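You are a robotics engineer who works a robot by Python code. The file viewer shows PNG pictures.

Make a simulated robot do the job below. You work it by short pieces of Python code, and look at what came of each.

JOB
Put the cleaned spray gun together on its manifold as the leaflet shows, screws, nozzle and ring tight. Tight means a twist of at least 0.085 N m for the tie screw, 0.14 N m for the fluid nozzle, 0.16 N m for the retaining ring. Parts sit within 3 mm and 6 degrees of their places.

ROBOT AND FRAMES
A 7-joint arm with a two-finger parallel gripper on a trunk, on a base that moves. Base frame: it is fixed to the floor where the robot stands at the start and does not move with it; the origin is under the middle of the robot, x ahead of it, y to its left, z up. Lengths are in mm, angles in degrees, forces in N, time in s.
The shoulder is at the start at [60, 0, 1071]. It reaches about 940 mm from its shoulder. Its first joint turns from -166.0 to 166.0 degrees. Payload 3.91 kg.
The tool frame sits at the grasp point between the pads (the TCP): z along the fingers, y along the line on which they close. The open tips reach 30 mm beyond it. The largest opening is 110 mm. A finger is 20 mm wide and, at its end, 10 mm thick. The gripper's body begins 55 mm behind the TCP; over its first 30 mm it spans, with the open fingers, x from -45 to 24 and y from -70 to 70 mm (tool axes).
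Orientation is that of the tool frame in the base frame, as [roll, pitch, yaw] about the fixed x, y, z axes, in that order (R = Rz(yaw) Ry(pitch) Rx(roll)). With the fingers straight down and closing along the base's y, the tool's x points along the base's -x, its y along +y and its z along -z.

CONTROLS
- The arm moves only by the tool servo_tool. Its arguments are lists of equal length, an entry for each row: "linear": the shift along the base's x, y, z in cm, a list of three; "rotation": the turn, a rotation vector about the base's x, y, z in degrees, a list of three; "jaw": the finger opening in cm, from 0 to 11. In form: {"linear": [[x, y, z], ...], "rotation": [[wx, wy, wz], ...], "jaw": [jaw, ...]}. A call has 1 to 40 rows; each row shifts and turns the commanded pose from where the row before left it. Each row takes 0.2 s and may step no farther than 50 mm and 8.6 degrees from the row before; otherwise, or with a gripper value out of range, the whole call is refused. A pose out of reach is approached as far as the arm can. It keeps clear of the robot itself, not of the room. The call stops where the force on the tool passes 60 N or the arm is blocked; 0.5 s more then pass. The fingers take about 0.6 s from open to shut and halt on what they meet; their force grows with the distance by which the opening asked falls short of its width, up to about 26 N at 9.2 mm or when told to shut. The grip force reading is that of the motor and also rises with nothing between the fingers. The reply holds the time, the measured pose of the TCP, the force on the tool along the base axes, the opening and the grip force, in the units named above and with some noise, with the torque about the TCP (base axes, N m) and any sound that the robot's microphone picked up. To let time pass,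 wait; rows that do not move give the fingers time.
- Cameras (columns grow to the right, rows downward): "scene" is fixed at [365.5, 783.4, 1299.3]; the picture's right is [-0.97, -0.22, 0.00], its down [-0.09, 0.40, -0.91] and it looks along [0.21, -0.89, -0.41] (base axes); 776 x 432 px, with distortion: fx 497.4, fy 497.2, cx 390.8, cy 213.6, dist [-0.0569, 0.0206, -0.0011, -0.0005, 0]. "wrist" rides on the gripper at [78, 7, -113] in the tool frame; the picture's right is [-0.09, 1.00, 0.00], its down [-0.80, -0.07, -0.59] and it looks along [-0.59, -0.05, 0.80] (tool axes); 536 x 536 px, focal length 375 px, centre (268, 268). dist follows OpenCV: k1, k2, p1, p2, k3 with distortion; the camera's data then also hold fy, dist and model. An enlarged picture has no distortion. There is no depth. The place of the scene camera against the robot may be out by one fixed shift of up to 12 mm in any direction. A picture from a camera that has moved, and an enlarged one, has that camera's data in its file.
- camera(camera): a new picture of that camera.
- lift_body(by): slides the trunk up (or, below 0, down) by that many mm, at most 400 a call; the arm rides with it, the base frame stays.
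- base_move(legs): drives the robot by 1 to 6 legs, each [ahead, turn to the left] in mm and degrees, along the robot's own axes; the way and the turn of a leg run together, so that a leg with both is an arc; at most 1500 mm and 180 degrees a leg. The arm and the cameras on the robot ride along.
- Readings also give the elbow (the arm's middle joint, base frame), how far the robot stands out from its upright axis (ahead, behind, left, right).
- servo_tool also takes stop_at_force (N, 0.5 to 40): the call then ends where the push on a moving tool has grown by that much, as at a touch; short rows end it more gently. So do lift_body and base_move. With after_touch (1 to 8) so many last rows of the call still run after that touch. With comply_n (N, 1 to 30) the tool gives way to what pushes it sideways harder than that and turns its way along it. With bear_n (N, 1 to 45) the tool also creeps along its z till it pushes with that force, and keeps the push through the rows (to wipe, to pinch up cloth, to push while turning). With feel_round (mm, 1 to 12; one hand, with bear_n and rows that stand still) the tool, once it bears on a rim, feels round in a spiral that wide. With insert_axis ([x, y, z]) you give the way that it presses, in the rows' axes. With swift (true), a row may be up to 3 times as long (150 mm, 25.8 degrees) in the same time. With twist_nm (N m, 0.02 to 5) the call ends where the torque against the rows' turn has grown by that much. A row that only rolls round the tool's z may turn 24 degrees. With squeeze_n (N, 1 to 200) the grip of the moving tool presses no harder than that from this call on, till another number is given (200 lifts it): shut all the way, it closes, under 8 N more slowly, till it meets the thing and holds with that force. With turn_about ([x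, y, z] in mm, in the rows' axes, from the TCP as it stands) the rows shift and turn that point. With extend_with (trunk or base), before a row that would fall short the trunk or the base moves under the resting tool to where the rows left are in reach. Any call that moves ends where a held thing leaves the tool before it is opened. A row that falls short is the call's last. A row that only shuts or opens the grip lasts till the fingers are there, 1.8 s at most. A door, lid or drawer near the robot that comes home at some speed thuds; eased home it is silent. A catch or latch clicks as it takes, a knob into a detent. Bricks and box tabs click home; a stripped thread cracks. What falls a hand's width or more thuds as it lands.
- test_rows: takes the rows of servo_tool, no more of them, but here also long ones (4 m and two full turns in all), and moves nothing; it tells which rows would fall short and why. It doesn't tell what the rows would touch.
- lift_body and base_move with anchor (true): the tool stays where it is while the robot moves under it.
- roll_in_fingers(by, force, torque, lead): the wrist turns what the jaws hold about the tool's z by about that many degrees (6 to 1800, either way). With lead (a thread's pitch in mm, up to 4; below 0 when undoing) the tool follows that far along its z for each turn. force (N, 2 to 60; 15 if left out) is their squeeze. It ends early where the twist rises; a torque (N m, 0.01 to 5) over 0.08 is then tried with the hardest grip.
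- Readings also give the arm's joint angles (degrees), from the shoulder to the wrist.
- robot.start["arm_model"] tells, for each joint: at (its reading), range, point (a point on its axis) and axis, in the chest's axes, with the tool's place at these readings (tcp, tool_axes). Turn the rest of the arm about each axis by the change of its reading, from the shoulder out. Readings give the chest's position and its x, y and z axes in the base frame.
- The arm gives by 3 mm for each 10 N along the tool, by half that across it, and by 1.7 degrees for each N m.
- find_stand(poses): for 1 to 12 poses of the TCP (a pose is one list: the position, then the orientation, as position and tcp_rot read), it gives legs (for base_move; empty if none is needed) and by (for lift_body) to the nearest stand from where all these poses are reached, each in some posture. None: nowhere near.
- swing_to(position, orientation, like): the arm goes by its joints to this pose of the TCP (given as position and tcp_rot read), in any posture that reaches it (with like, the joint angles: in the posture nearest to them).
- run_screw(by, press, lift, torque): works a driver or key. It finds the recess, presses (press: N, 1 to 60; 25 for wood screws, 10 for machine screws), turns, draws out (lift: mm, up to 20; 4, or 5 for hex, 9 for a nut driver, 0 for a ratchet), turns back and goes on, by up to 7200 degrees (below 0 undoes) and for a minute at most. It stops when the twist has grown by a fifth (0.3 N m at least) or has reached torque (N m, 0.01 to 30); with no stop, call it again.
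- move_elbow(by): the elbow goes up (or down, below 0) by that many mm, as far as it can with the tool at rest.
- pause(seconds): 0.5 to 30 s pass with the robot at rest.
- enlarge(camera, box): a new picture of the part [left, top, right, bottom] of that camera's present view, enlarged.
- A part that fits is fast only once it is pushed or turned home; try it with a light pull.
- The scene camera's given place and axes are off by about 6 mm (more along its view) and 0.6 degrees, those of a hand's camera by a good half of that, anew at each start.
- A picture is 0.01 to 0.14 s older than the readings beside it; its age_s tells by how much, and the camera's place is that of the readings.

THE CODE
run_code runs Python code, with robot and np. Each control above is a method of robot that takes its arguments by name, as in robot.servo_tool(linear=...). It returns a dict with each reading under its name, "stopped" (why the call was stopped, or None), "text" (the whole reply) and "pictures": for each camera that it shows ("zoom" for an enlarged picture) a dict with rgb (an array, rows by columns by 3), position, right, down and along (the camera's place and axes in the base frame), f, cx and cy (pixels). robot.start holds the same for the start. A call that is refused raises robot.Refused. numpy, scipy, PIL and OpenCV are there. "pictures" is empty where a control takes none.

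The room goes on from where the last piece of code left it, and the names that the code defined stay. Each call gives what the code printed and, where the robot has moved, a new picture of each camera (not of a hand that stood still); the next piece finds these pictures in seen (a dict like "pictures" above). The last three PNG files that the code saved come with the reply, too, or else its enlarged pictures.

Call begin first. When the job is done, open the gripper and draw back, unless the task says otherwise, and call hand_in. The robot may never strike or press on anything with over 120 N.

Request:
begin()

```text
The code runs in /workdir/runs/start0.
clock: 0.0
position: [232.3, -256.8, 1111.3]
tcp_rot: [180.0, 0.0, -179.9]
force: [-0.4, -0.2, 0.1]
ft_torque: [0.03, -0.02, -0.04]
width: 110.0
gripper_force: 0.1
joint angles: [16.0, -10.2, -35.8, 126.9, -6.8, 61.5, -48.1]
elbow: [18.6, -11.3, 1450.5]
trunk travel left (down, up): [-516.0, 94.0]
robot x, y, heading: [-3.2, 1.8, -0.1]
stands out: [289.0, 250.0, 258.0, 326.0]
chest position: [1.2, -0.0, 1070.3]
chest axes: [[1.0, 0.0, 0.0], [0.0, 1.0, 0.0], [0.0, 0.0, 1.0]]
at 0 s; pictures: scene, wrist
```

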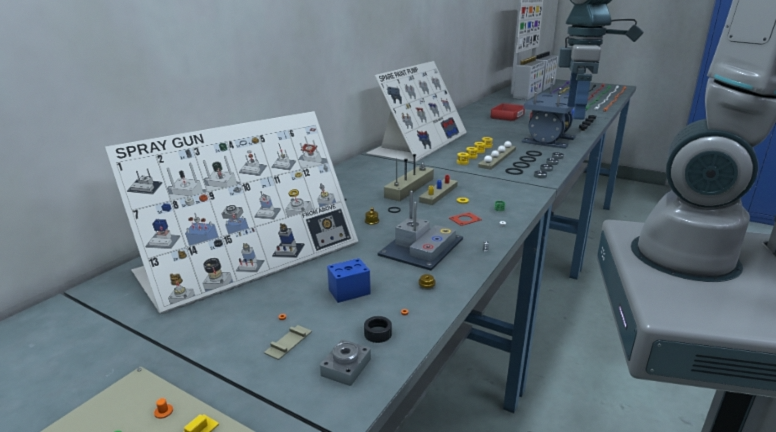

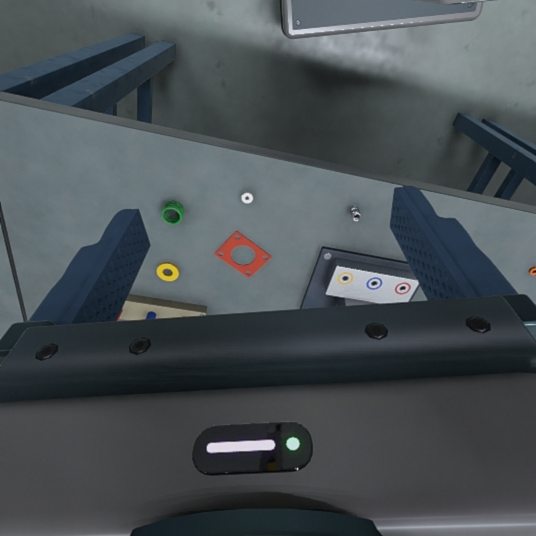

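```python
from PIL import Image
import cv2
print(robot.start.keys())
for k,v in robot.start.items():
    if k not in('pictures',): print(k, v)
for k,v in robot.start['pictures'].items():
    print(k,{a:b for a,b in v.items() if a!='rgb'})
r=robot.enlarge(camera='scene',box=[100,100,370,320])
print(r['pictures']['zoom']['rgb'].shape)
r=robot.enlarge(camera='scene',box=[250,140,540,400])
```

```text
dict_keys(['stopped', 'text', 'clock', 'position', 'tcp_rot', 'force', 'ft_torque', 'width', 'gripper_force', 'joint angles', 'elbow', 'trunk travel left (down, up)', 'robot x, y, heading', 'stands out', 'chest position', 'chest axes', 'pictures', 'arm_model'])
stopped None
text clock: 0.0
position: [232.3, -256.8, 1111.3]
tcp_rot: [180.0, 0.0, -179.9]
force: [-0.4, -0.2, 0.1]
ft_torque: [0.03, -0.02, -0.04]
width: 110.0
gripper_force: 0.1
joint angles: [16.0, -10.2, -35.8, 126.9, -6.8, 61.5, -48.1]
elbow: [18.6, -11.3, 1450.5]
trunk travel left (down, up): [-516.0, 94.0]
robot x, y, heading: [-3.2, 1.8, -0.1]
stands out: [289.0, 250.0, 258.0, 326.0]
chest position: [1.2, -0.0, 1070.3]
chest axes: [[1.0, 0.0, 0.0], [0.0, 1.0, 0.0], [0.0, 0.0, 1.0]]
clock 0.0
position [232.3, -256.8, 1111.3]
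tcp_rot [180.0, 0.0, -179.9]
force [-0.4, -0.2, 0.1]
ft_torque [0.03, -0.02, -0.04]
width 110.0
gripper_force 0.1
joint angles [16.0, -10.2, -35.8, 126.9, -6.8, 61.5, -48.1]
elbow [18.6, -11.3, 1450.5]
trunk travel left (down, up) [-516.0, 94.0]
robot x, y, heading [-3.2, 1.8, -0.1]
stands out [289.0, 250.0, 258.0, 326.0]
chest position [1.2, -0.0, 1070.3]
chest axes [[1.0, 0.0, 0.0], [0.0, 1.0, 0.0], [0.0, 0.0, 1.0]]
arm_model {'at': [15.97, -10.21, -35.8, 126.94, -6.77, 61.54, -48.09], 'range': [[-164.0, 164.0], [-84.0, 118.0], [-147.0, 147.0], [2.0, 147.0], [-164.0, 164.0], [-115.0, 115.0], [-172.0, 172.0]], 'point': [[60.0, 0.0, -159.9], [60.0, 0.0, 0.1], [40.6, 5.5, 112.3], [18.2, -11.0, 379.5], [92.6, -100.6, 359.1], [232.3, -256.4, 245.7], [232.3, -256.3, 175.7]], 'axis': [[0.0, 0.0, -1.0], [0.2751, 0.9614, 0.0], [-0.1704, 0.0487, 0.9842], [0.7766, 0.6214, 0.1037], [0.5872, -0.6543, -0.4765], [0.7443, 0.6679, 0.0], [0.0, 0.0, -1.0]], 'slides': [False, False, False, False, False, False, False], 'tcp': [232.3, -256.3, 40.7], 'tool_axes': [[-1.0, 0.0001, 0.0], [0.0001, 1.0, 0.0], [0.0, 0.0, -1.0]]}
scene {'position': array([ 365.5,  783.4, 1299.3]), 'right': array([-0.9745, -0.2246,  0.    ]), 'down': array([-0.0916,  0.3974, -0.9131]), 'along': array([ 0.2051, -0.8898, -0.4078]), 'f': 497.4, 'cx': 390.8, 'cy': 213.6, 'fy': 497.2, 'dist': array([-0.0569,  0.0206, -0.0011, -0.0005,  0.    ]), 'model': 'radial', 'age_s': 0.105}
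wrist {'position': array([ 152.9, -250.2, 1225.4]), 'right': array([ 0.0878,  0.9961, -0.0011]), 'down': array([ 0.8013, -0.0699,  0.5942]), 'along': array([ 0.5918, -0.0531, -0.8043]), 'f': 374.8, 'cx': 268.0, 'cy': 268.0, 'age_s': 0.137}
(436, 776, 3)
at 0 s; pictures: 002_zoom.png, 003_zoom.png
```

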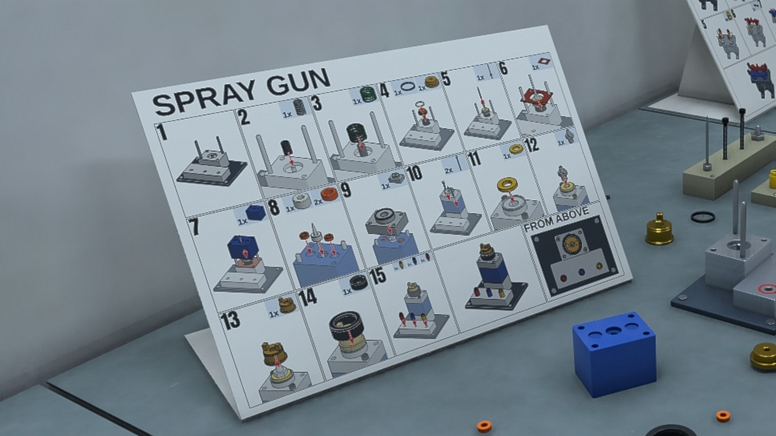

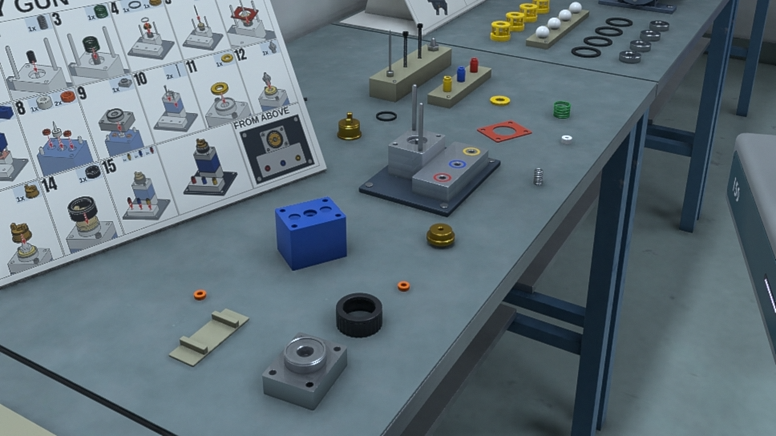

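```python
def Z(cam,box,name=None,scale=None):
    r=robot.enlarge(camera=cam,box=[int(b) for b in box])
    p=r['pictures']['zoom']
    if name:
        Image.fromarray(p['rgb']).save(name)
    return p
a=Z('scene',[110,135,220,200]); print(a['rgb'].shape, a['f'])
b=Z('scene',[215,115,335,185])
c=Z('scene',[135,190,245,260])
```

```text
(436, 776, 3) 3278.7
at 0 s; pictures: 004_zoom.png, 005_zoom.png, 006_zoom.png
```

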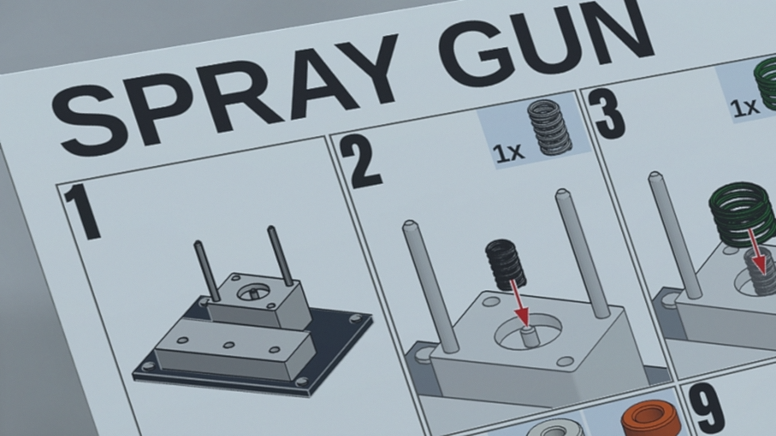

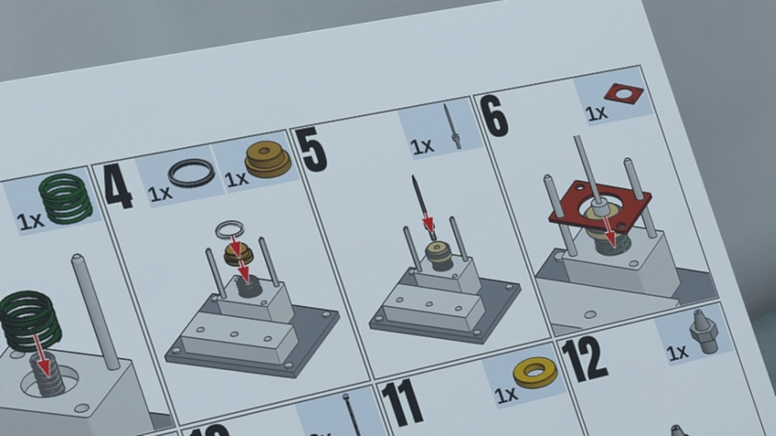

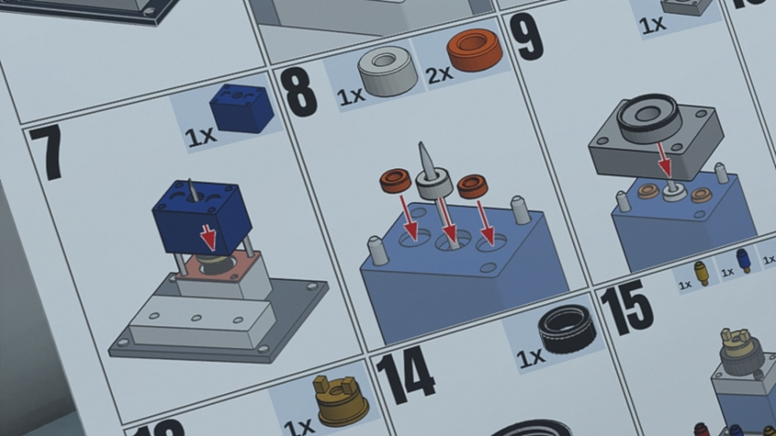

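```python
a=Z('scene',[235,160,355,225])
b=Z('scene',[150,240,270,310])
c=Z('scene',[245,200,365,275])
```

```text
at 0 s; pictures: 007_zoom.png, 008_zoom.png, 009_zoom.png
```

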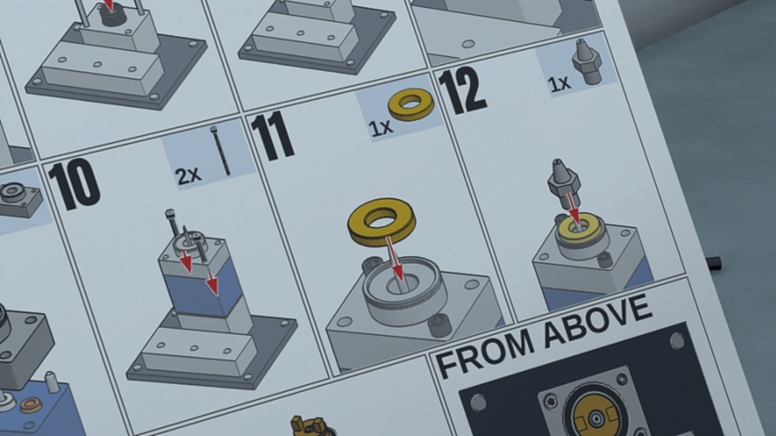

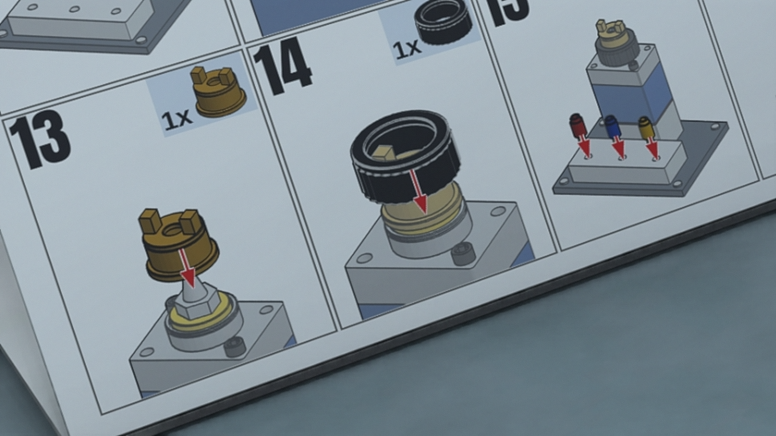

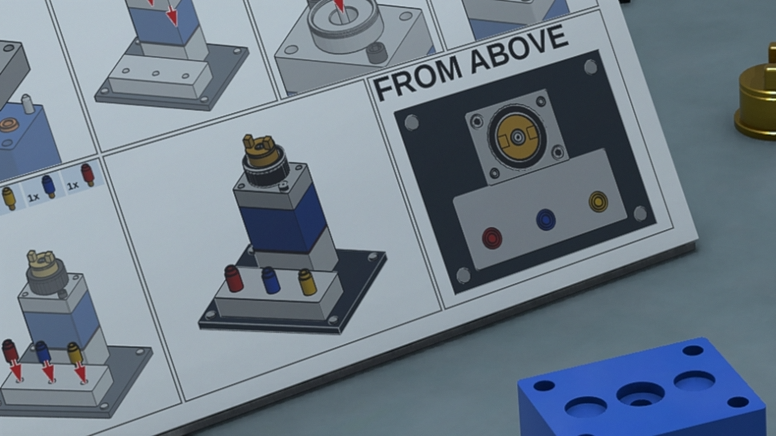

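```python
a=Z('scene',[370,145,490,215])
b=Z('scene',[355,190,485,275])
c=Z('scene',[440,185,540,260])
```

```text
at 0 s; pictures: 010_zoom.png, 011_zoom.png, 012_zoom.png
```

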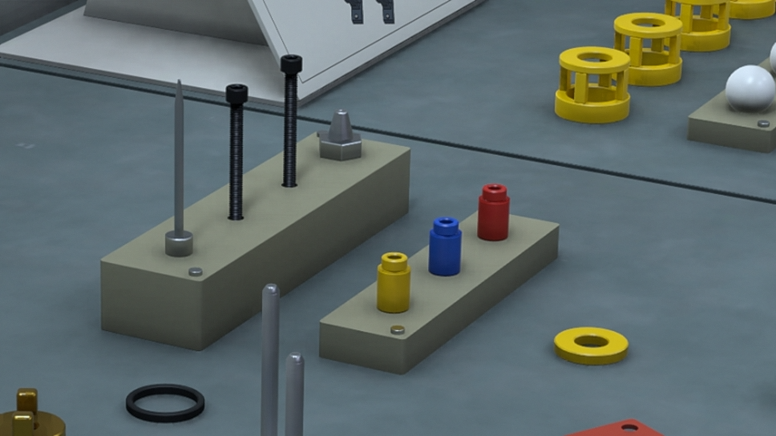

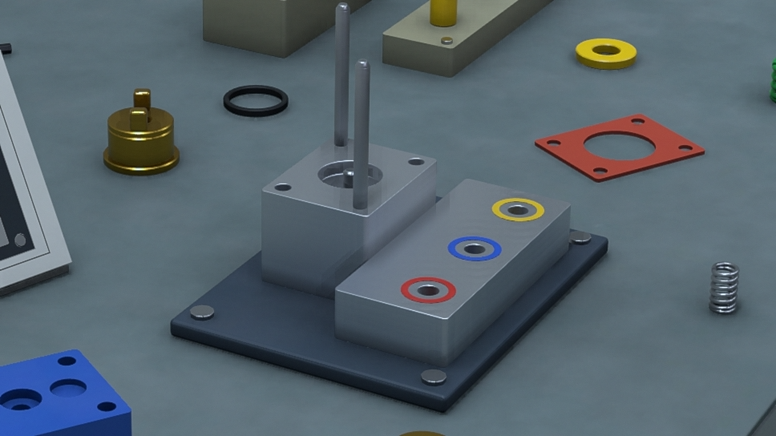

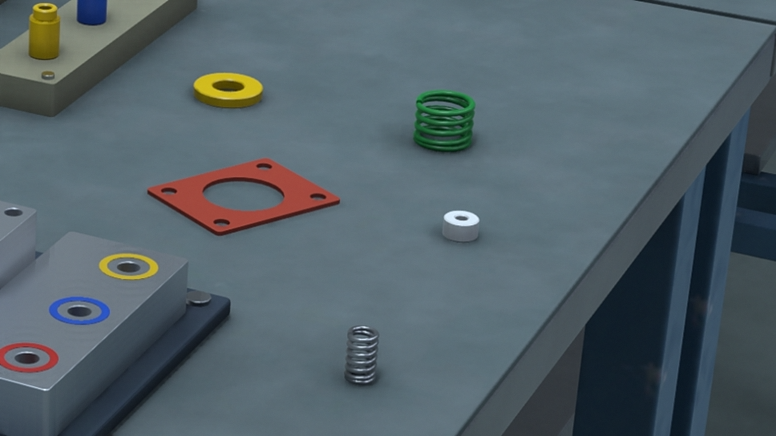

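```python
a=Z('scene',[310,245,450,325])
b=Z('scene',[255,300,415,390])
c=Z('wrist',[130,170,430,330])
```

```text
at 0 s; pictures: 013_zoom.png, 014_zoom.png, 015_zoom.png
```

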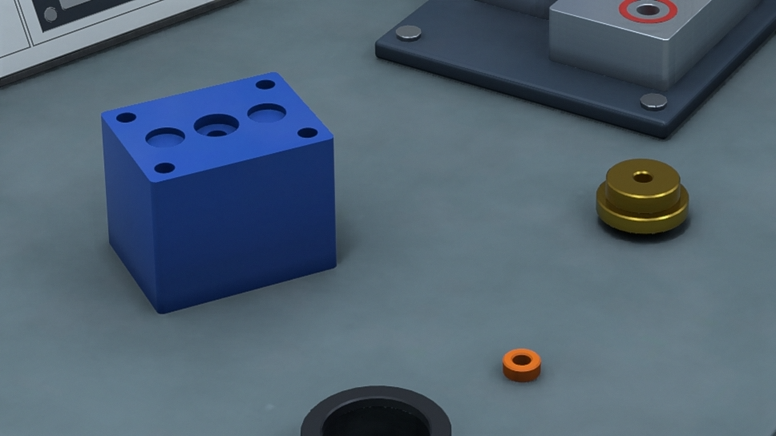

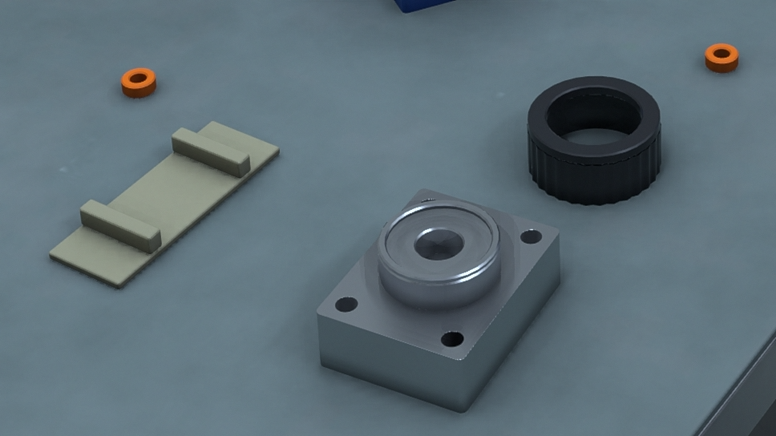

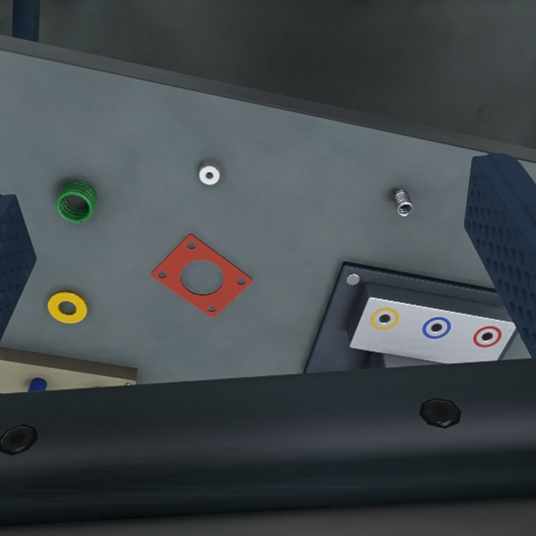

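```python
from scipy.spatial.transform import Rotation as Rot
def ray(p,u,v):
    x=(u-p['cx'])/p['f']; y=(v-p['cy'])/p.get('fy',p['f'])
    if 'dist' in p and p['dist'] is not None:
        K=np.array([[p['f'],0,p['cx']],[0,p.get('fy',p['f']),p['cy']],[0,0,1.]])
        x,y=cv2.undistortPoints(np.array([[[u,v]]],float),K,np.array(p['dist'],float))[0,0]
    d=np.array(p['along'])+x*np.array(p['right'])+y*np.array(p['down'])
    return np.array(p['position'],float), d/np.linalg.norm(d)
def onz(p,u,v,z):
    o,d=ray(p,u,v); return o+d*(z-o[2])/d[2]
def tri(rs):
    A=np.zeros((3,3));b=np.zeros(3)
    for o,d in rs:
        M=np.eye(3)-np.outer(d,d);A+=M;b+=M@o
    X=np.linalg.solve(A,b)
    return X,[float(np.linalg.norm(np.cross(X-o,d))) for o,d in rs]
def proj(p,X):
    X=np.array(X,float)-np.array(p['position'])
    z=X@p['along'];x=X@p['right']/z;y=X@p['down']/z
    if 'dist' in p and p['dist'] is not None:
        k1,k2,p1,p2,k3=p['dist'];r2=x*x+y*y;f=1+k1*r2+k2*r2*r2+k3*r2**3
        x,y=x*f+2*p1*x*y+p2*(r2+2*x*x),y*f+p1*(r2+2*y*y)+2*p2*x*y
    return np.array([p['cx']+p['f']*x,p['cy']+p.get('fy',p['f'])*y])
np.set_printoptions(precision=2,suppress=True,linewidth=160)
S0=robot.start['pictures']['scene'];W0=robot.start['pictures']['wrist']
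for n,s,w in [('white',(502.5,222),(247,198)),('yellow',(463,200),(168,272)),('gasket',(465,218.5),(243,254)),('blueport',(436,238.5),(375,283.5)),('redport',(427.5,246),(403,288.5)),('green',(499.5,202.5),(172,215))]:
    print(n,tri([ray(S0,*s),ray(W0,*w)]))
a=Z('scene',[335,180,395,225])
b=Z('scene',[480,0,660,130])
c=Z('scene',[0,330,280,432])
```

```text
white (array([ 348.52, -293.05,  812.13]), [1.679350329304341, 1.679350329304508])
yellow (array([ 451.79, -416.22,  808.72]), [2.056342649991158, 2.0563426499910817])
gasket (array([ 435.63, -309.64,  804.14]), [0.5865769191268705, 0.586576919126763])
blueport (array([ 480.97, -134.88,  831.54]), [0.10312692631537415, 0.1031269263157553])
redport (array([492.6 , -96.51, 832.25]), [0.018367024566266727, 0.0183670245661032])
green (array([ 358.53, -385.14,  822.42]), [1.1809583603236817, 1.1809583603235612])
at 0 s; pictures: 016_zoom.png, 017_zoom.png, 018_zoom.png
```

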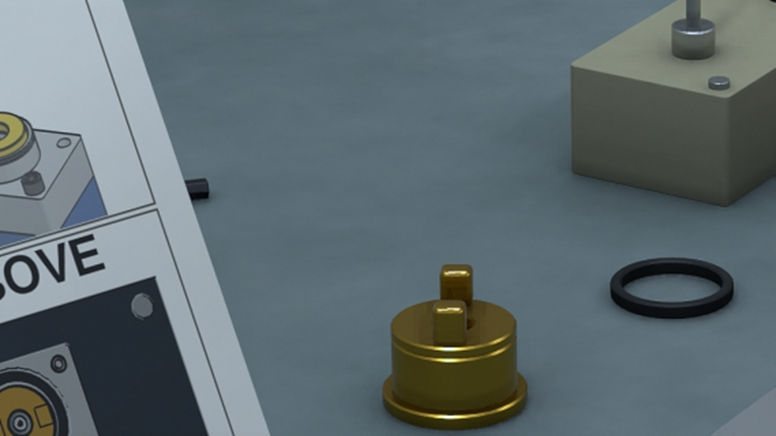

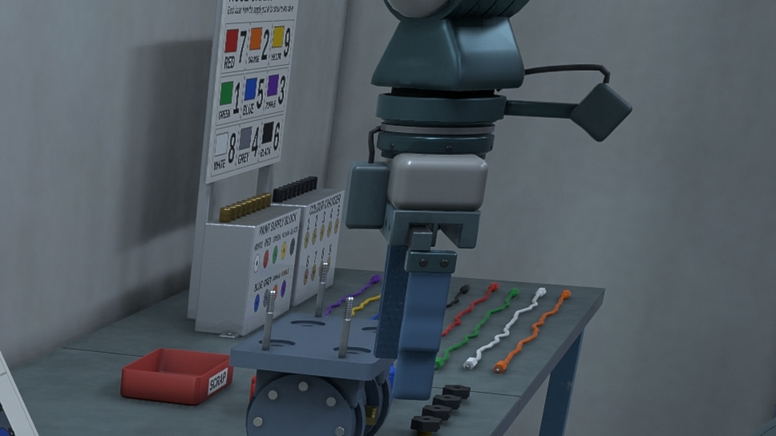

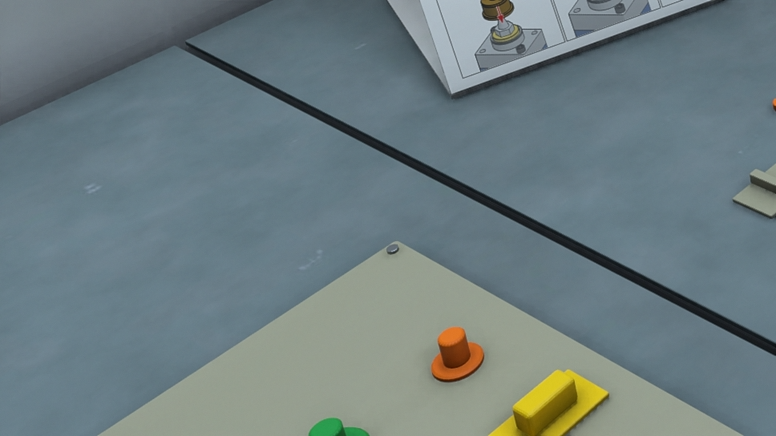

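```python
for n,s,z in [('hexend',(352,199.5),806),('aircap',(372.5,221),803),('oring',(394,210),805),('needle',(397.5,187),835),('nozzle',(424,171),835),('plugy',(432,197),818),('plugr',(448,186),818),('sspring',(486,250),803),('piston',(427.5,284),803),('blue',(349,267),853),('or1',(404.5,311),808),('or2',(282.5,316),808),('ring',(377.5,323),823),('head',(345.5,350),835),('tray',(289,342),805),('leafL',(160,312),803),('leafR',(357,243),803),('leafback',(131,272),803),('base',(412,224),850),('edge1',(365,430),803),('edge2',(556,192),803),('wall1',(64,293),803),('wall2',(360,153),803)]:
    print(n,onz(S0,*s,z))
```

```text
hexend [ 731.99 -357.86  806.  ]
aircap [ 647.68 -247.87  803.  ]
oring [ 611.29 -318.24  805.  ]
needle [ 620.15 -398.97  835.  ]
nozzle [ 573.84 -539.42  835.  ]
plugy [ 528.01 -392.31  818.  ]
plugr [ 497.61 -480.53  818.  ]
sspring [ 377.34 -161.1   803.  ]
piston [476.39  -1.68 803.  ]
blue [610.02  52.95 853.  ]
or1 [499.51  99.04 808.  ]
or2 [694.2  159.26 808.  ]
ring [530.41 161.24 823.  ]
head [554.83 248.76 835.  ]
tray [658.11 216.33 805.  ]
leafL [906.85 192.15 803.  ]
leafR [ 651.28 -131.14  803.  ]
leafback [1047.72   89.04  803.  ]
base [ 535.62 -154.4   850.  ]
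edge1 [497.72 352.63 803.  ]
edge2 [ 208.08 -541.3   803.  ]
wall1 [1117.53  183.45  803.  ]
wall2 [ 828.65 -764.11  803.  ]
at 0 s; pictures: none, as the robot has not moved
```

```python
import time
ST={'r':robot.start,'jaw':11.0}
def Rof(rpy): return Rot.from_euler('xyz',rpy,degrees=True)
def down(yaw): 
    # yaw 0: tool x along base -x ; yaw turns it about base z
    return Rot.from_euler('z',yaw,degrees=True)*Rof([180,0,180])
def cur():
    r=ST['r']; return np.array(r['position'],float),Rof(r['tcp_rot'])
def yaw_of(R):
    x=R.as_matrix()[:,0]; return np.degrees(np.arctan2(-x[1],-x[0]))
def show(r,tag=''):
    R=Rof(r['tcp_rot']); z=R.as_matrix()[:,2]
    print(tag,'t',r['clock'],'p',r['position'],'yaw %.1f tilt(%.2f,%.2f)'%(yaw_of(R),np.degrees(z[0]),np.degrees(z[1])),'F',r['force'],'T',r['ft_torque'],'w',r['width'],'g',r['gripper_force'],'STOP:'+str(r['stopped']) if r['stopped'] else '')
    for l in r['text'].split('\n'):
        if l.split(':')[0] not in ('clock','position','tcp_rot','force','ft_torque','width','gripper_force','joint angles','elbow','trunk travel left (down, up)','robot x, y, heading','stands out','chest position','chest axes') : print('   >',l)
def servo(lin,rot=None,jaw=None,**kw):
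    lin=np.atleast_2d(np.array(lin,float)); n=len(lin)
    if rot is None: rot=np.zeros((n,3))
    rot=np.atleast_2d(np.array(rot,float))
    if jaw is None: jaw=ST['jaw']
    if np.isscalar(jaw): jaw=[jaw]*n
    r=robot.servo_tool(linear=(lin/10).tolist(),rotation=rot.tolist(),jaw=[float(j) for j in jaw],**kw)
    ST['r']=r; ST['jaw']=float(jaw[-1]); return r
def goto(p=None,R=None,jaw=None,step=30,astep=7,hold=0,q=False,**kw):
    p0,R0=cur()
    p=p0 if p is None else np.array(p,float)
    R=R0 if R is None else R
    d=p-p0; w=(R*R0.inv()).as_rotvec(degrees=True)
    n=int(max(1,np.ceil(np.linalg.norm(d)/step),np.ceil(np.linalg.norm(w)/astep)))
    k=n
    while k>0:
        m=min(k,40-hold); k-=m
        h=hold if k==0 else 0
        r=servo([d/n]*m+[[0,0,0]]*h,[w/n]*m+[[0,0,0]]*h,jaw,**kw)
        if r['stopped']: break
    if not q: show(r)
    return r
r=goto([560,-330,1130],down(0))
print(r['joint angles'],r['pictures'].keys())
W1=r['pictures']['wrist']
```

```text
t 3.0 p [560.1, -330.4, 1130.8] yaw 0.1 tilt(-0.10,-0.00) F [0.5, 0.1, 0.0] T [0.0, 0.04, -0.01] w 110.0 g 0.1 
   > joints allow a turn about the tool's z of: [240.0, -140.0]
[18.6, 37.1, -26.9, 65.2, 16.0, 81.3, -43.1] dict_keys([])
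Traceback (most recent call last):
  File "code8", line 41, in <module>
    W1=r['pictures']['wrist']
       ~~~~~~~~~~~~~^^^^^^^^^
KeyError: 'wrist'
at 3 s; pictures: scene, wrist
```

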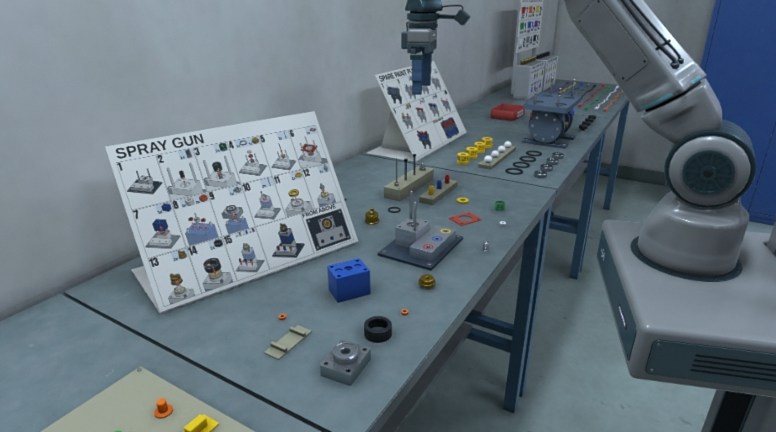

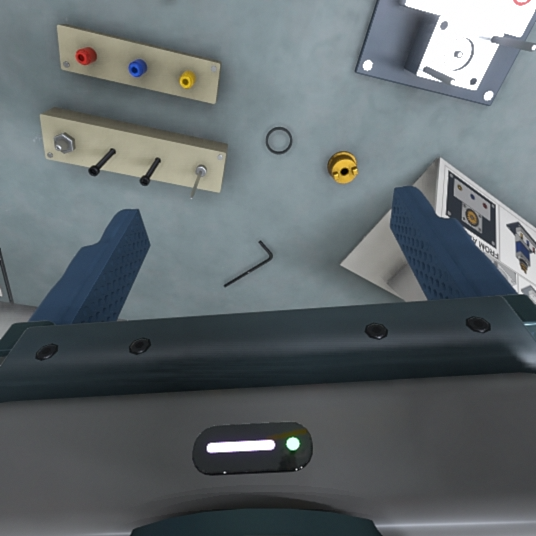

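```python
W1=seen['wrist']
print({a:b for a,b in W1.items() if a!='rgb'})
a=Z('wrist',[200,215,300,315])
b=Z('wrist',[35,20,235,220])
c=Z('wrist',[250,95,380,225])
for n,u in [('keytip',(224,286)),('keybend',(271,257)),('keyshort',(260,241)),('oring',(279,140))]:
    print(n,onz(W1,*u,805))
```

```text
{'position': array([ 481.6, -322.9, 1245.5]), 'right': array([ 0.09,  1.  , -0.  ]), 'down': array([ 0.8 , -0.07,  0.59]), 'along': array([ 0.59, -0.05, -0.8 ]), 'f': 374.8, 'cx': 268.0, 'cy': 268.0, 'age_s': 0.132}
keytip [ 833.01 -421.44  805.  ]
keybend [ 786.05 -346.07  805.  ]
keyshort [ 757.82 -359.01  805.  ]
oring [ 621.46 -322.87  805.  ]
at 3 s; pictures: 021_zoom.png, 022_zoom.png, 023_zoom.png
```

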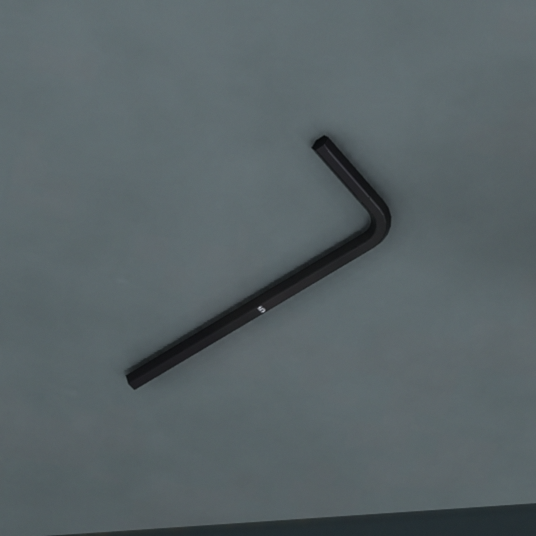

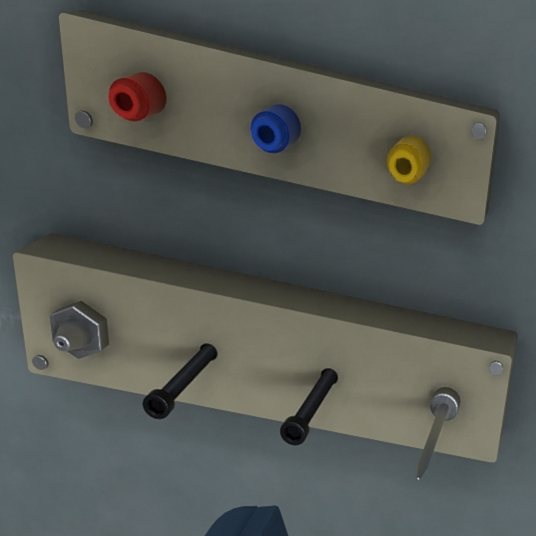

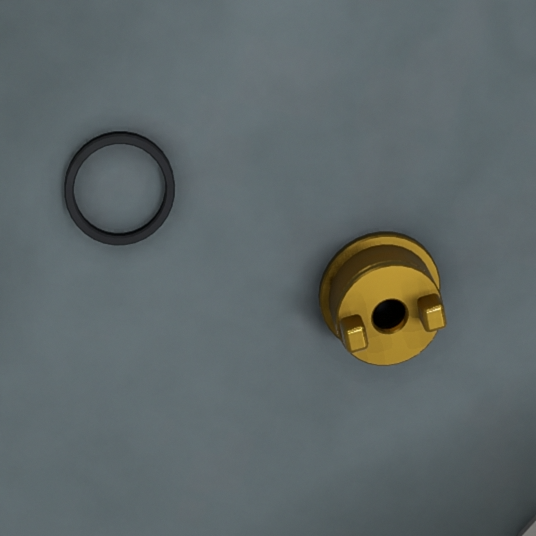

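```python
def cam(c='wrist'):
    r=robot.camera(camera=c); return r['pictures'][c]
def ZX(X,half=45,c='wrist',name=None,P=None):
    # enlarge about a 3D point; half in px of the full picture
    P=P or cam(c)
    u,v=proj(P,X)
    H,Wd=P['rgb'].shape[:2]
    hx=half*Wd/H
    u=min(max(u,hx),Wd-hx); v=min(max(v,half),H-half)
    return Z(c,[round(u-hx),round(v-half),round(u+hx),round(v+half)],name)
r=goto([490,-150,1000],down(-18),hold=2)
print(r['text'])
rr=robot.camera(camera='wrist'); print(rr['text']); print(rr.keys())
a=ZX([530,-150,850],50)
b=ZX([480,-135,832],80)
print({k:v for k,v in a.items() if k!='rgb'})
```

```text
t 5.2 p [487.8, -149.5, 1000.4] yaw -17.8 tilt(0.22,-0.28) F [-0.8, -0.3, 0.3] T [-0.05, 0.02, -0.03] w 110.0 g 0.0 
   > mean force: [-0.28, 0.01, -0.47]
   > joints allow a turn about the tool's z of: [230.0, -230.0]
clock: 5.2
position: [487.8, -149.5, 1000.4]
tcp_rot: [-179.8, 0.3, 162.2]
force: [-0.8, -0.3, 0.3]
mean force: [-0.28, 0.01, -0.47]
ft_torque: [-0.05, 0.02, -0.03]
width: 110.0
gripper_force: 0.0
joint angles: [-5.6, 23.2, -30.4, 111.7, 15.4, 48.7, -15.0]
elbow: [239.9, -0.3, 1406.0]
joints allow a turn about the tool's z of: [230.0, -230.0]
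trunk travel left (down, up): [-516.0, 94.0]
robot x, y, heading: [-3.2, 1.8, -0.1]
stands out: [547.0, 250.0, 258.0, 258.0]
chest position: [1.2, 0.2, 1070.2]
chest axes: [[1.0, 0.0, 0.0], [0.0, 1.0, -0.0002], [0.0, 0.0002, 1.0]]
taken
dict_keys(['stopped', 'text', 'taken', 'pictures'])
{'position': array([ 415.9, -119.4, 1113.1]), 'right': array([ 0.39,  0.92, -0.  ]), 'down': array([ 0.74, -0.31,  0.6 ]), 'along': array([ 0.55, -0.23, -0.8 ]), 'f': 2009.0, 'cx': 150.1, 'cy': 723.6, 'age_s': 0.134}
at 5 s; pictures: scene, wrist, 027_zoom.png, 029_zoom.png
```

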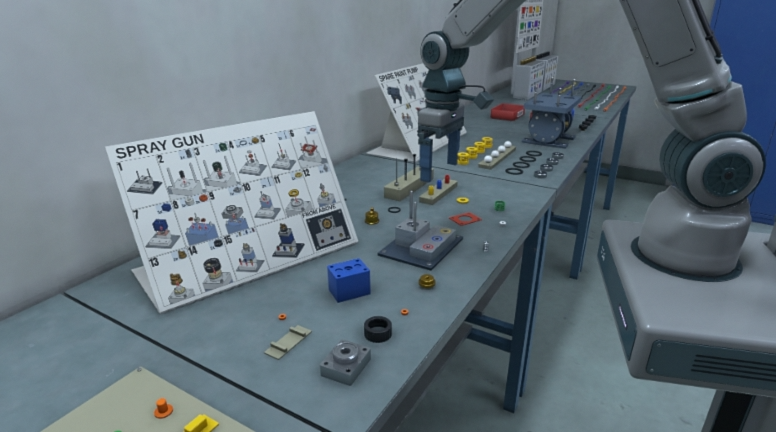

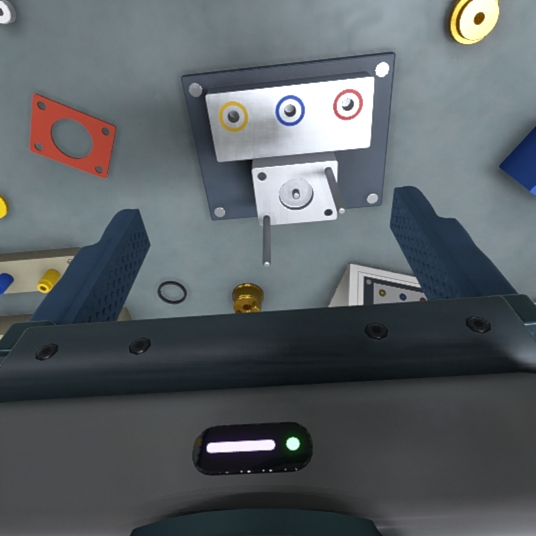

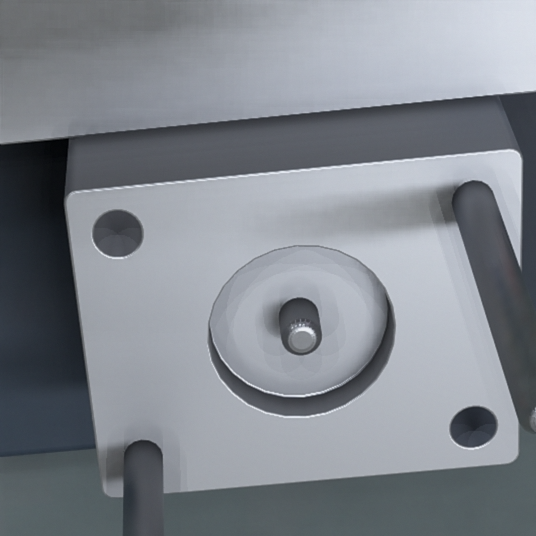

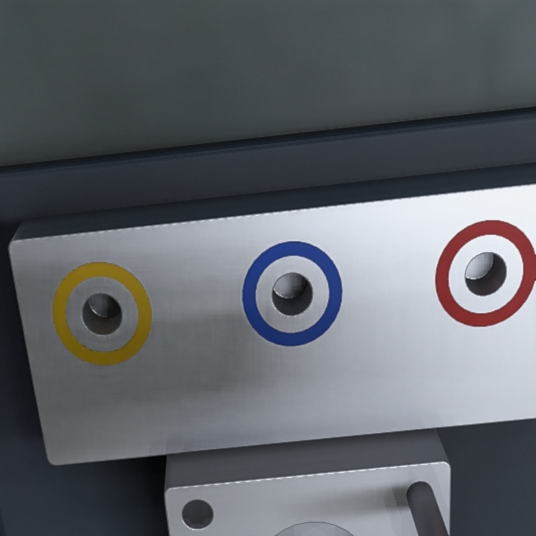

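```python
np.set_printoptions(precision=3,suppress=True,linewidth=170)
for i in range(6):
    r=robot.pause(seconds=0.5); ST['r']=r
    P=cam()
    R=Rof(r['tcp_rot'])
    print(r['position'],r['tcp_rot'],r['force'],r['mean force'],r['ft_torque'],P['position'],P['along'],R.inv().apply(P['position']-np.array(r['position'])),R.inv().apply(P['along']),R.inv().apply(P['right']))
print(r.keys())
```

```text
[487.8, -149.9, 1000.4] [-179.9, 0.3, 162.2] [0.5, 0.2, -0.4] [0.23, 0.06, 0.38] [0.0, 0.01, 0.03] [ 416.  -119.8 1113.1] [ 0.55  -0.233 -0.802] [  76.973    6.513 -113.116] [-0.591 -0.052  0.805] [-0.09   0.996 -0.001]
[487.8, -149.9, 1000.4] [-179.9, 0.3, 162.2] [0.7, 0.8, -0.4] [-0.35, 0.1, 0.1] [-0.01, 0.0, 0.04] [ 416.  -119.8 1113.1] [ 0.55  -0.233 -0.802] [  76.973    6.513 -113.116] [-0.591 -0.052  0.805] [-0.09   0.996 -0.001]
[487.8, -149.9, 1000.4] [-179.9, 0.3, 162.2] [0.8, 0.2, 0.1] [-0.28, -0.06, -0.09] [0.02, 0.0, 0.01] [ 416.  -119.8 1113.1] [ 0.55  -0.233 -0.802] [  76.973    6.513 -113.116] [-0.591 -0.052  0.805] [-0.09   0.996 -0.001]
[487.9, -149.9, 1000.4] [-179.9, 0.3, 162.2] [0.2, 1.3, 0.0] [0.01, -0.05, -0.04] [0.02, 0.01, 0.0] [ 416.  -119.8 1113.1] [ 0.55  -0.233 -0.802] [  77.068    6.482 -113.117] [-0.591 -0.052  0.805] [-0.09   0.996 -0.001]
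[487.9, -149.9, 1000.4] [-179.9, 0.3, 162.2] [0.2, -0.3, 0.2] [0.22, -0.35, 0.24] [0.03, 0.03, 0.01] [ 416.  -119.8 1113.1] [ 0.55  -0.233 -0.802] [  77.068    6.482 -113.117] [-0.591 -0.052  0.805] [-0.09   0.996 -0.001]
[487.8, -149.9, 1000.4] [-179.9, 0.3, 162.2] [-0.2, -0.2, -0.2] [0.04, 0.22, 0.04] [0.0, 0.03, 0.03] [ 416.  -119.8 1113.1] [ 0.55  -0.233 -0.802] [  76.973    6.513 -113.116] [-0.591 -0.052  0.805] [-0.09   0.996 -0.001]
dict_keys(['stopped', 'text', 'clock', 'position', 'tcp_rot', 'force', 'mean force', 'ft_torque', 'width', 'gripper_force', 'joint angles', 'elbow', 'trunk travel left (down, up)', 'robot x, y, heading', 'stands out', 'chest position', 'chest axes', 'pictures'])
at 8 s; pictures: scene, wrist
```

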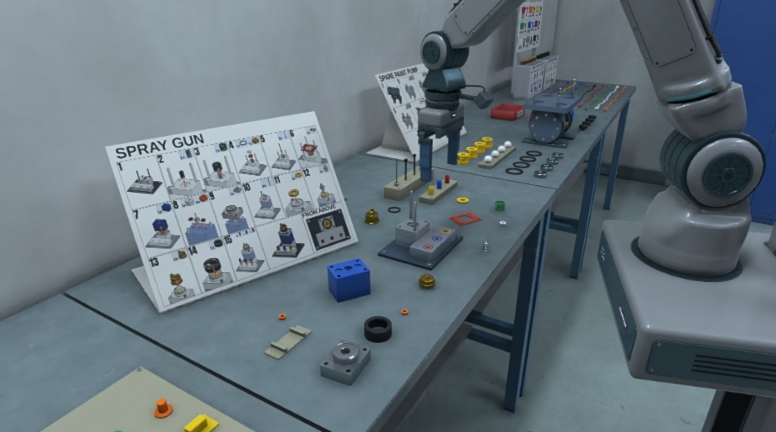

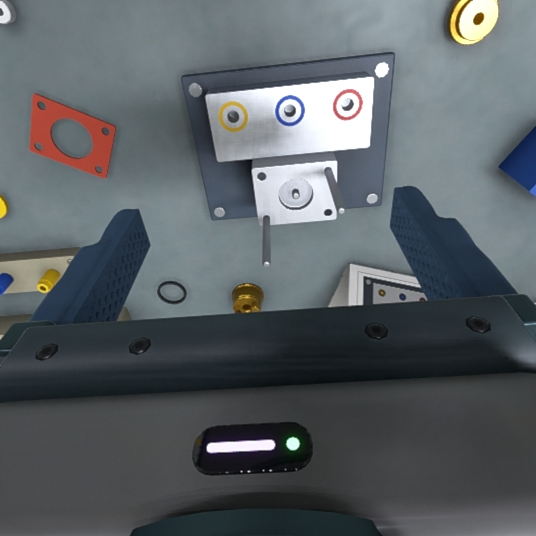

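```python
def settle(n=1):
    r=robot.pause(seconds=0.5*n); ST['r']=r; return r
def hsv(p): return cv2.cvtColor(np.ascontiguousarray(p['rgb']),cv2.COLOR_RGB2HSV).astype(float)
def chroma(p,col):
    a=cv2.GaussianBlur(p['rgb'].astype(np.float32),(0,0),1.2); R,G,B=a[...,0],a[...,1],a[...,2]
    if col=='red': return R-(G+B)/2-np.maximum(G-B,0)*2
    if col=='blue': return B-(R+G)/2
    if col=='yellow': return np.minimum(R,G)-B
    if col=='green': return G-(R+B)/2
    if col=='orange': return R-B
def ringcontour(p,col,uv):
    c=chroma(p,col); hi=np.percentile(c,97); lo=np.percentile(c,30)
    m=(c>(hi+lo)/2).astype(np.uint8)
    cs,h=cv2.findContours(m,cv2.RETR_CCOMP,cv2.CHAIN_APPROX_NONE)
    best=None
    for i,k in enumerate(cs):
        if h[0][i][3]==-1 and h[0][i][2]!=-1 and len(k)>200:
            ch=[cs[j] for j in range(len(cs)) if h[0][j][3]==i]; inn=max(ch,key=len)
            d=np.linalg.norm(k[:,0].mean(0)-uv)
            if best is None or d<best[0]: best=(d,k[:,0].astype(float),inn[:,0].astype(float))
    return best
P=cam()
PORT={'yellow':onz(P,233,116,832),'blue':onz(P,290,110,832),'red':onz(P,348,104,832)}
print(PORT)
CAL=[]
def calview():
    r=settle(2); P=cam(); rec={'r':r,'P':P,'c':{}}
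    for col,X in PORT.items():
        u,v=proj(P,X)
        if not(25<u<511 and 25<v<290): continue
        z=ZX(X,32,P=P); b=ringcontour(z,col,proj(z,X))
        if b is None or b[0]>90: continue
        e=cv2.fitEllipse(b[1].astype(np.float32))
        area=np.pi*e[1][0]*e[1][1]/4
        if abs(cv2.contourArea(b[1].astype(np.float32))/area-1)>0.01: continue
        rec['c'][col]=[(k[::4]-[z['cx'],z['cy']])/z['f'] for k in b[1:]]
    CAL.append(rec); print(r['position'],r['tcp_rot'],list(rec['c']))
calview()
C=PORT['blue']
def viewpose(X,yaw,h,off=10,side=0,tilt=None):
    R=down(yaw)
    if tilt is not None: R=R*Rot.from_rotvec(tilt,degrees=True)
    return np.array(X)-R.apply([off,side,h]),R
for yaw,h,off,side,t in [(-18,140,-60,0,None),(-18,250,-110,0,None),(-18,250,20,60,None),(-60,170,0,0,None),(-100,150,-30,0,None),(-100,230,20,-40,None),(-40,170,-20,0,[0,15,0]),(-18,170,-20,0,[0,-15,0]),(-18,170,-20,0,[15,0,0]),(-18,170,-20,0,[-15,0,0]),(25,170,0,0,None),(70,150,-30,0,None),(70,230,20,40,None),(110,170,-10,0,None)]:
    p,R=viewpose(C,yaw,h,off,side,t)
    r=goto(p,R,q=True)
    if r['stopped']: show(r); break
    calview()
```

```text
{'yellow': array([ 473.769, -171.549,  832.   ]), 'blue': array([ 485.906, -132.383,  832.   ]), 'red': array([498.101, -93.271, 832.   ])}
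[487.8, -149.9, 1000.4] [-179.9, 0.3, 162.2] ['yellow', 'blue', 'red']
[430.5, -114.6, 971.6] [179.9, -0.4, 161.6] ['yellow', 'blue', 'red']
[381.3, -97.4, 1080.7] [179.9, 0.1, 162.0] ['yellow', 'blue', 'red']
[487.2, -195.8, 1084.0] [179.9, 0.1, 162.1] ['yellow', 'blue', 'red']
[484.6, -132.0, 1002.4] [-179.7, 0.1, 120.0] ['yellow', 'blue', 'red']
[492.4, -102.3, 981.3] [179.9, 0.1, 80.1] ['yellow', 'blue', 'red']
[521.5, -158.8, 1062.1] [179.9, 0.1, 80.1] ['yellow', 'blue']
[503.9, -148.5, 1001.7] [-179.9, -15.1, 139.7] ['yellow', 'blue', 'red']
[426.3, -113.3, 991.7] [179.9, 14.8, 161.8] ['yellow', 'blue', 'red']
[480.3, -84.2, 995.5] [-165.0, -0.1, 162.0] ['yellow', 'blue', 'red']
[452.6, -168.3, 996.6] [165.0, 0.5, 162.0] ['yellow', 'blue', 'red']
[487.6, -131.7, 1001.4] [179.8, -0.7, -155.2] ['yellow', 'blue', 'red']
[474.8, -160.6, 982.7] [-179.9, 0.2, -109.6] ['yellow', 'blue', 'red']
[528.8, -129.6, 1060.8] [-179.8, 0.2, -110.0] ['blue', 'red']
[491.8, -139.1, 1001.9] [179.8, 0.0, -70.0] ['yellow', 'blue', 'red']
at 45 s; pictures: scene, wrist, 129_zoom.png, 130_zoom.png, 131_zoom.png
```

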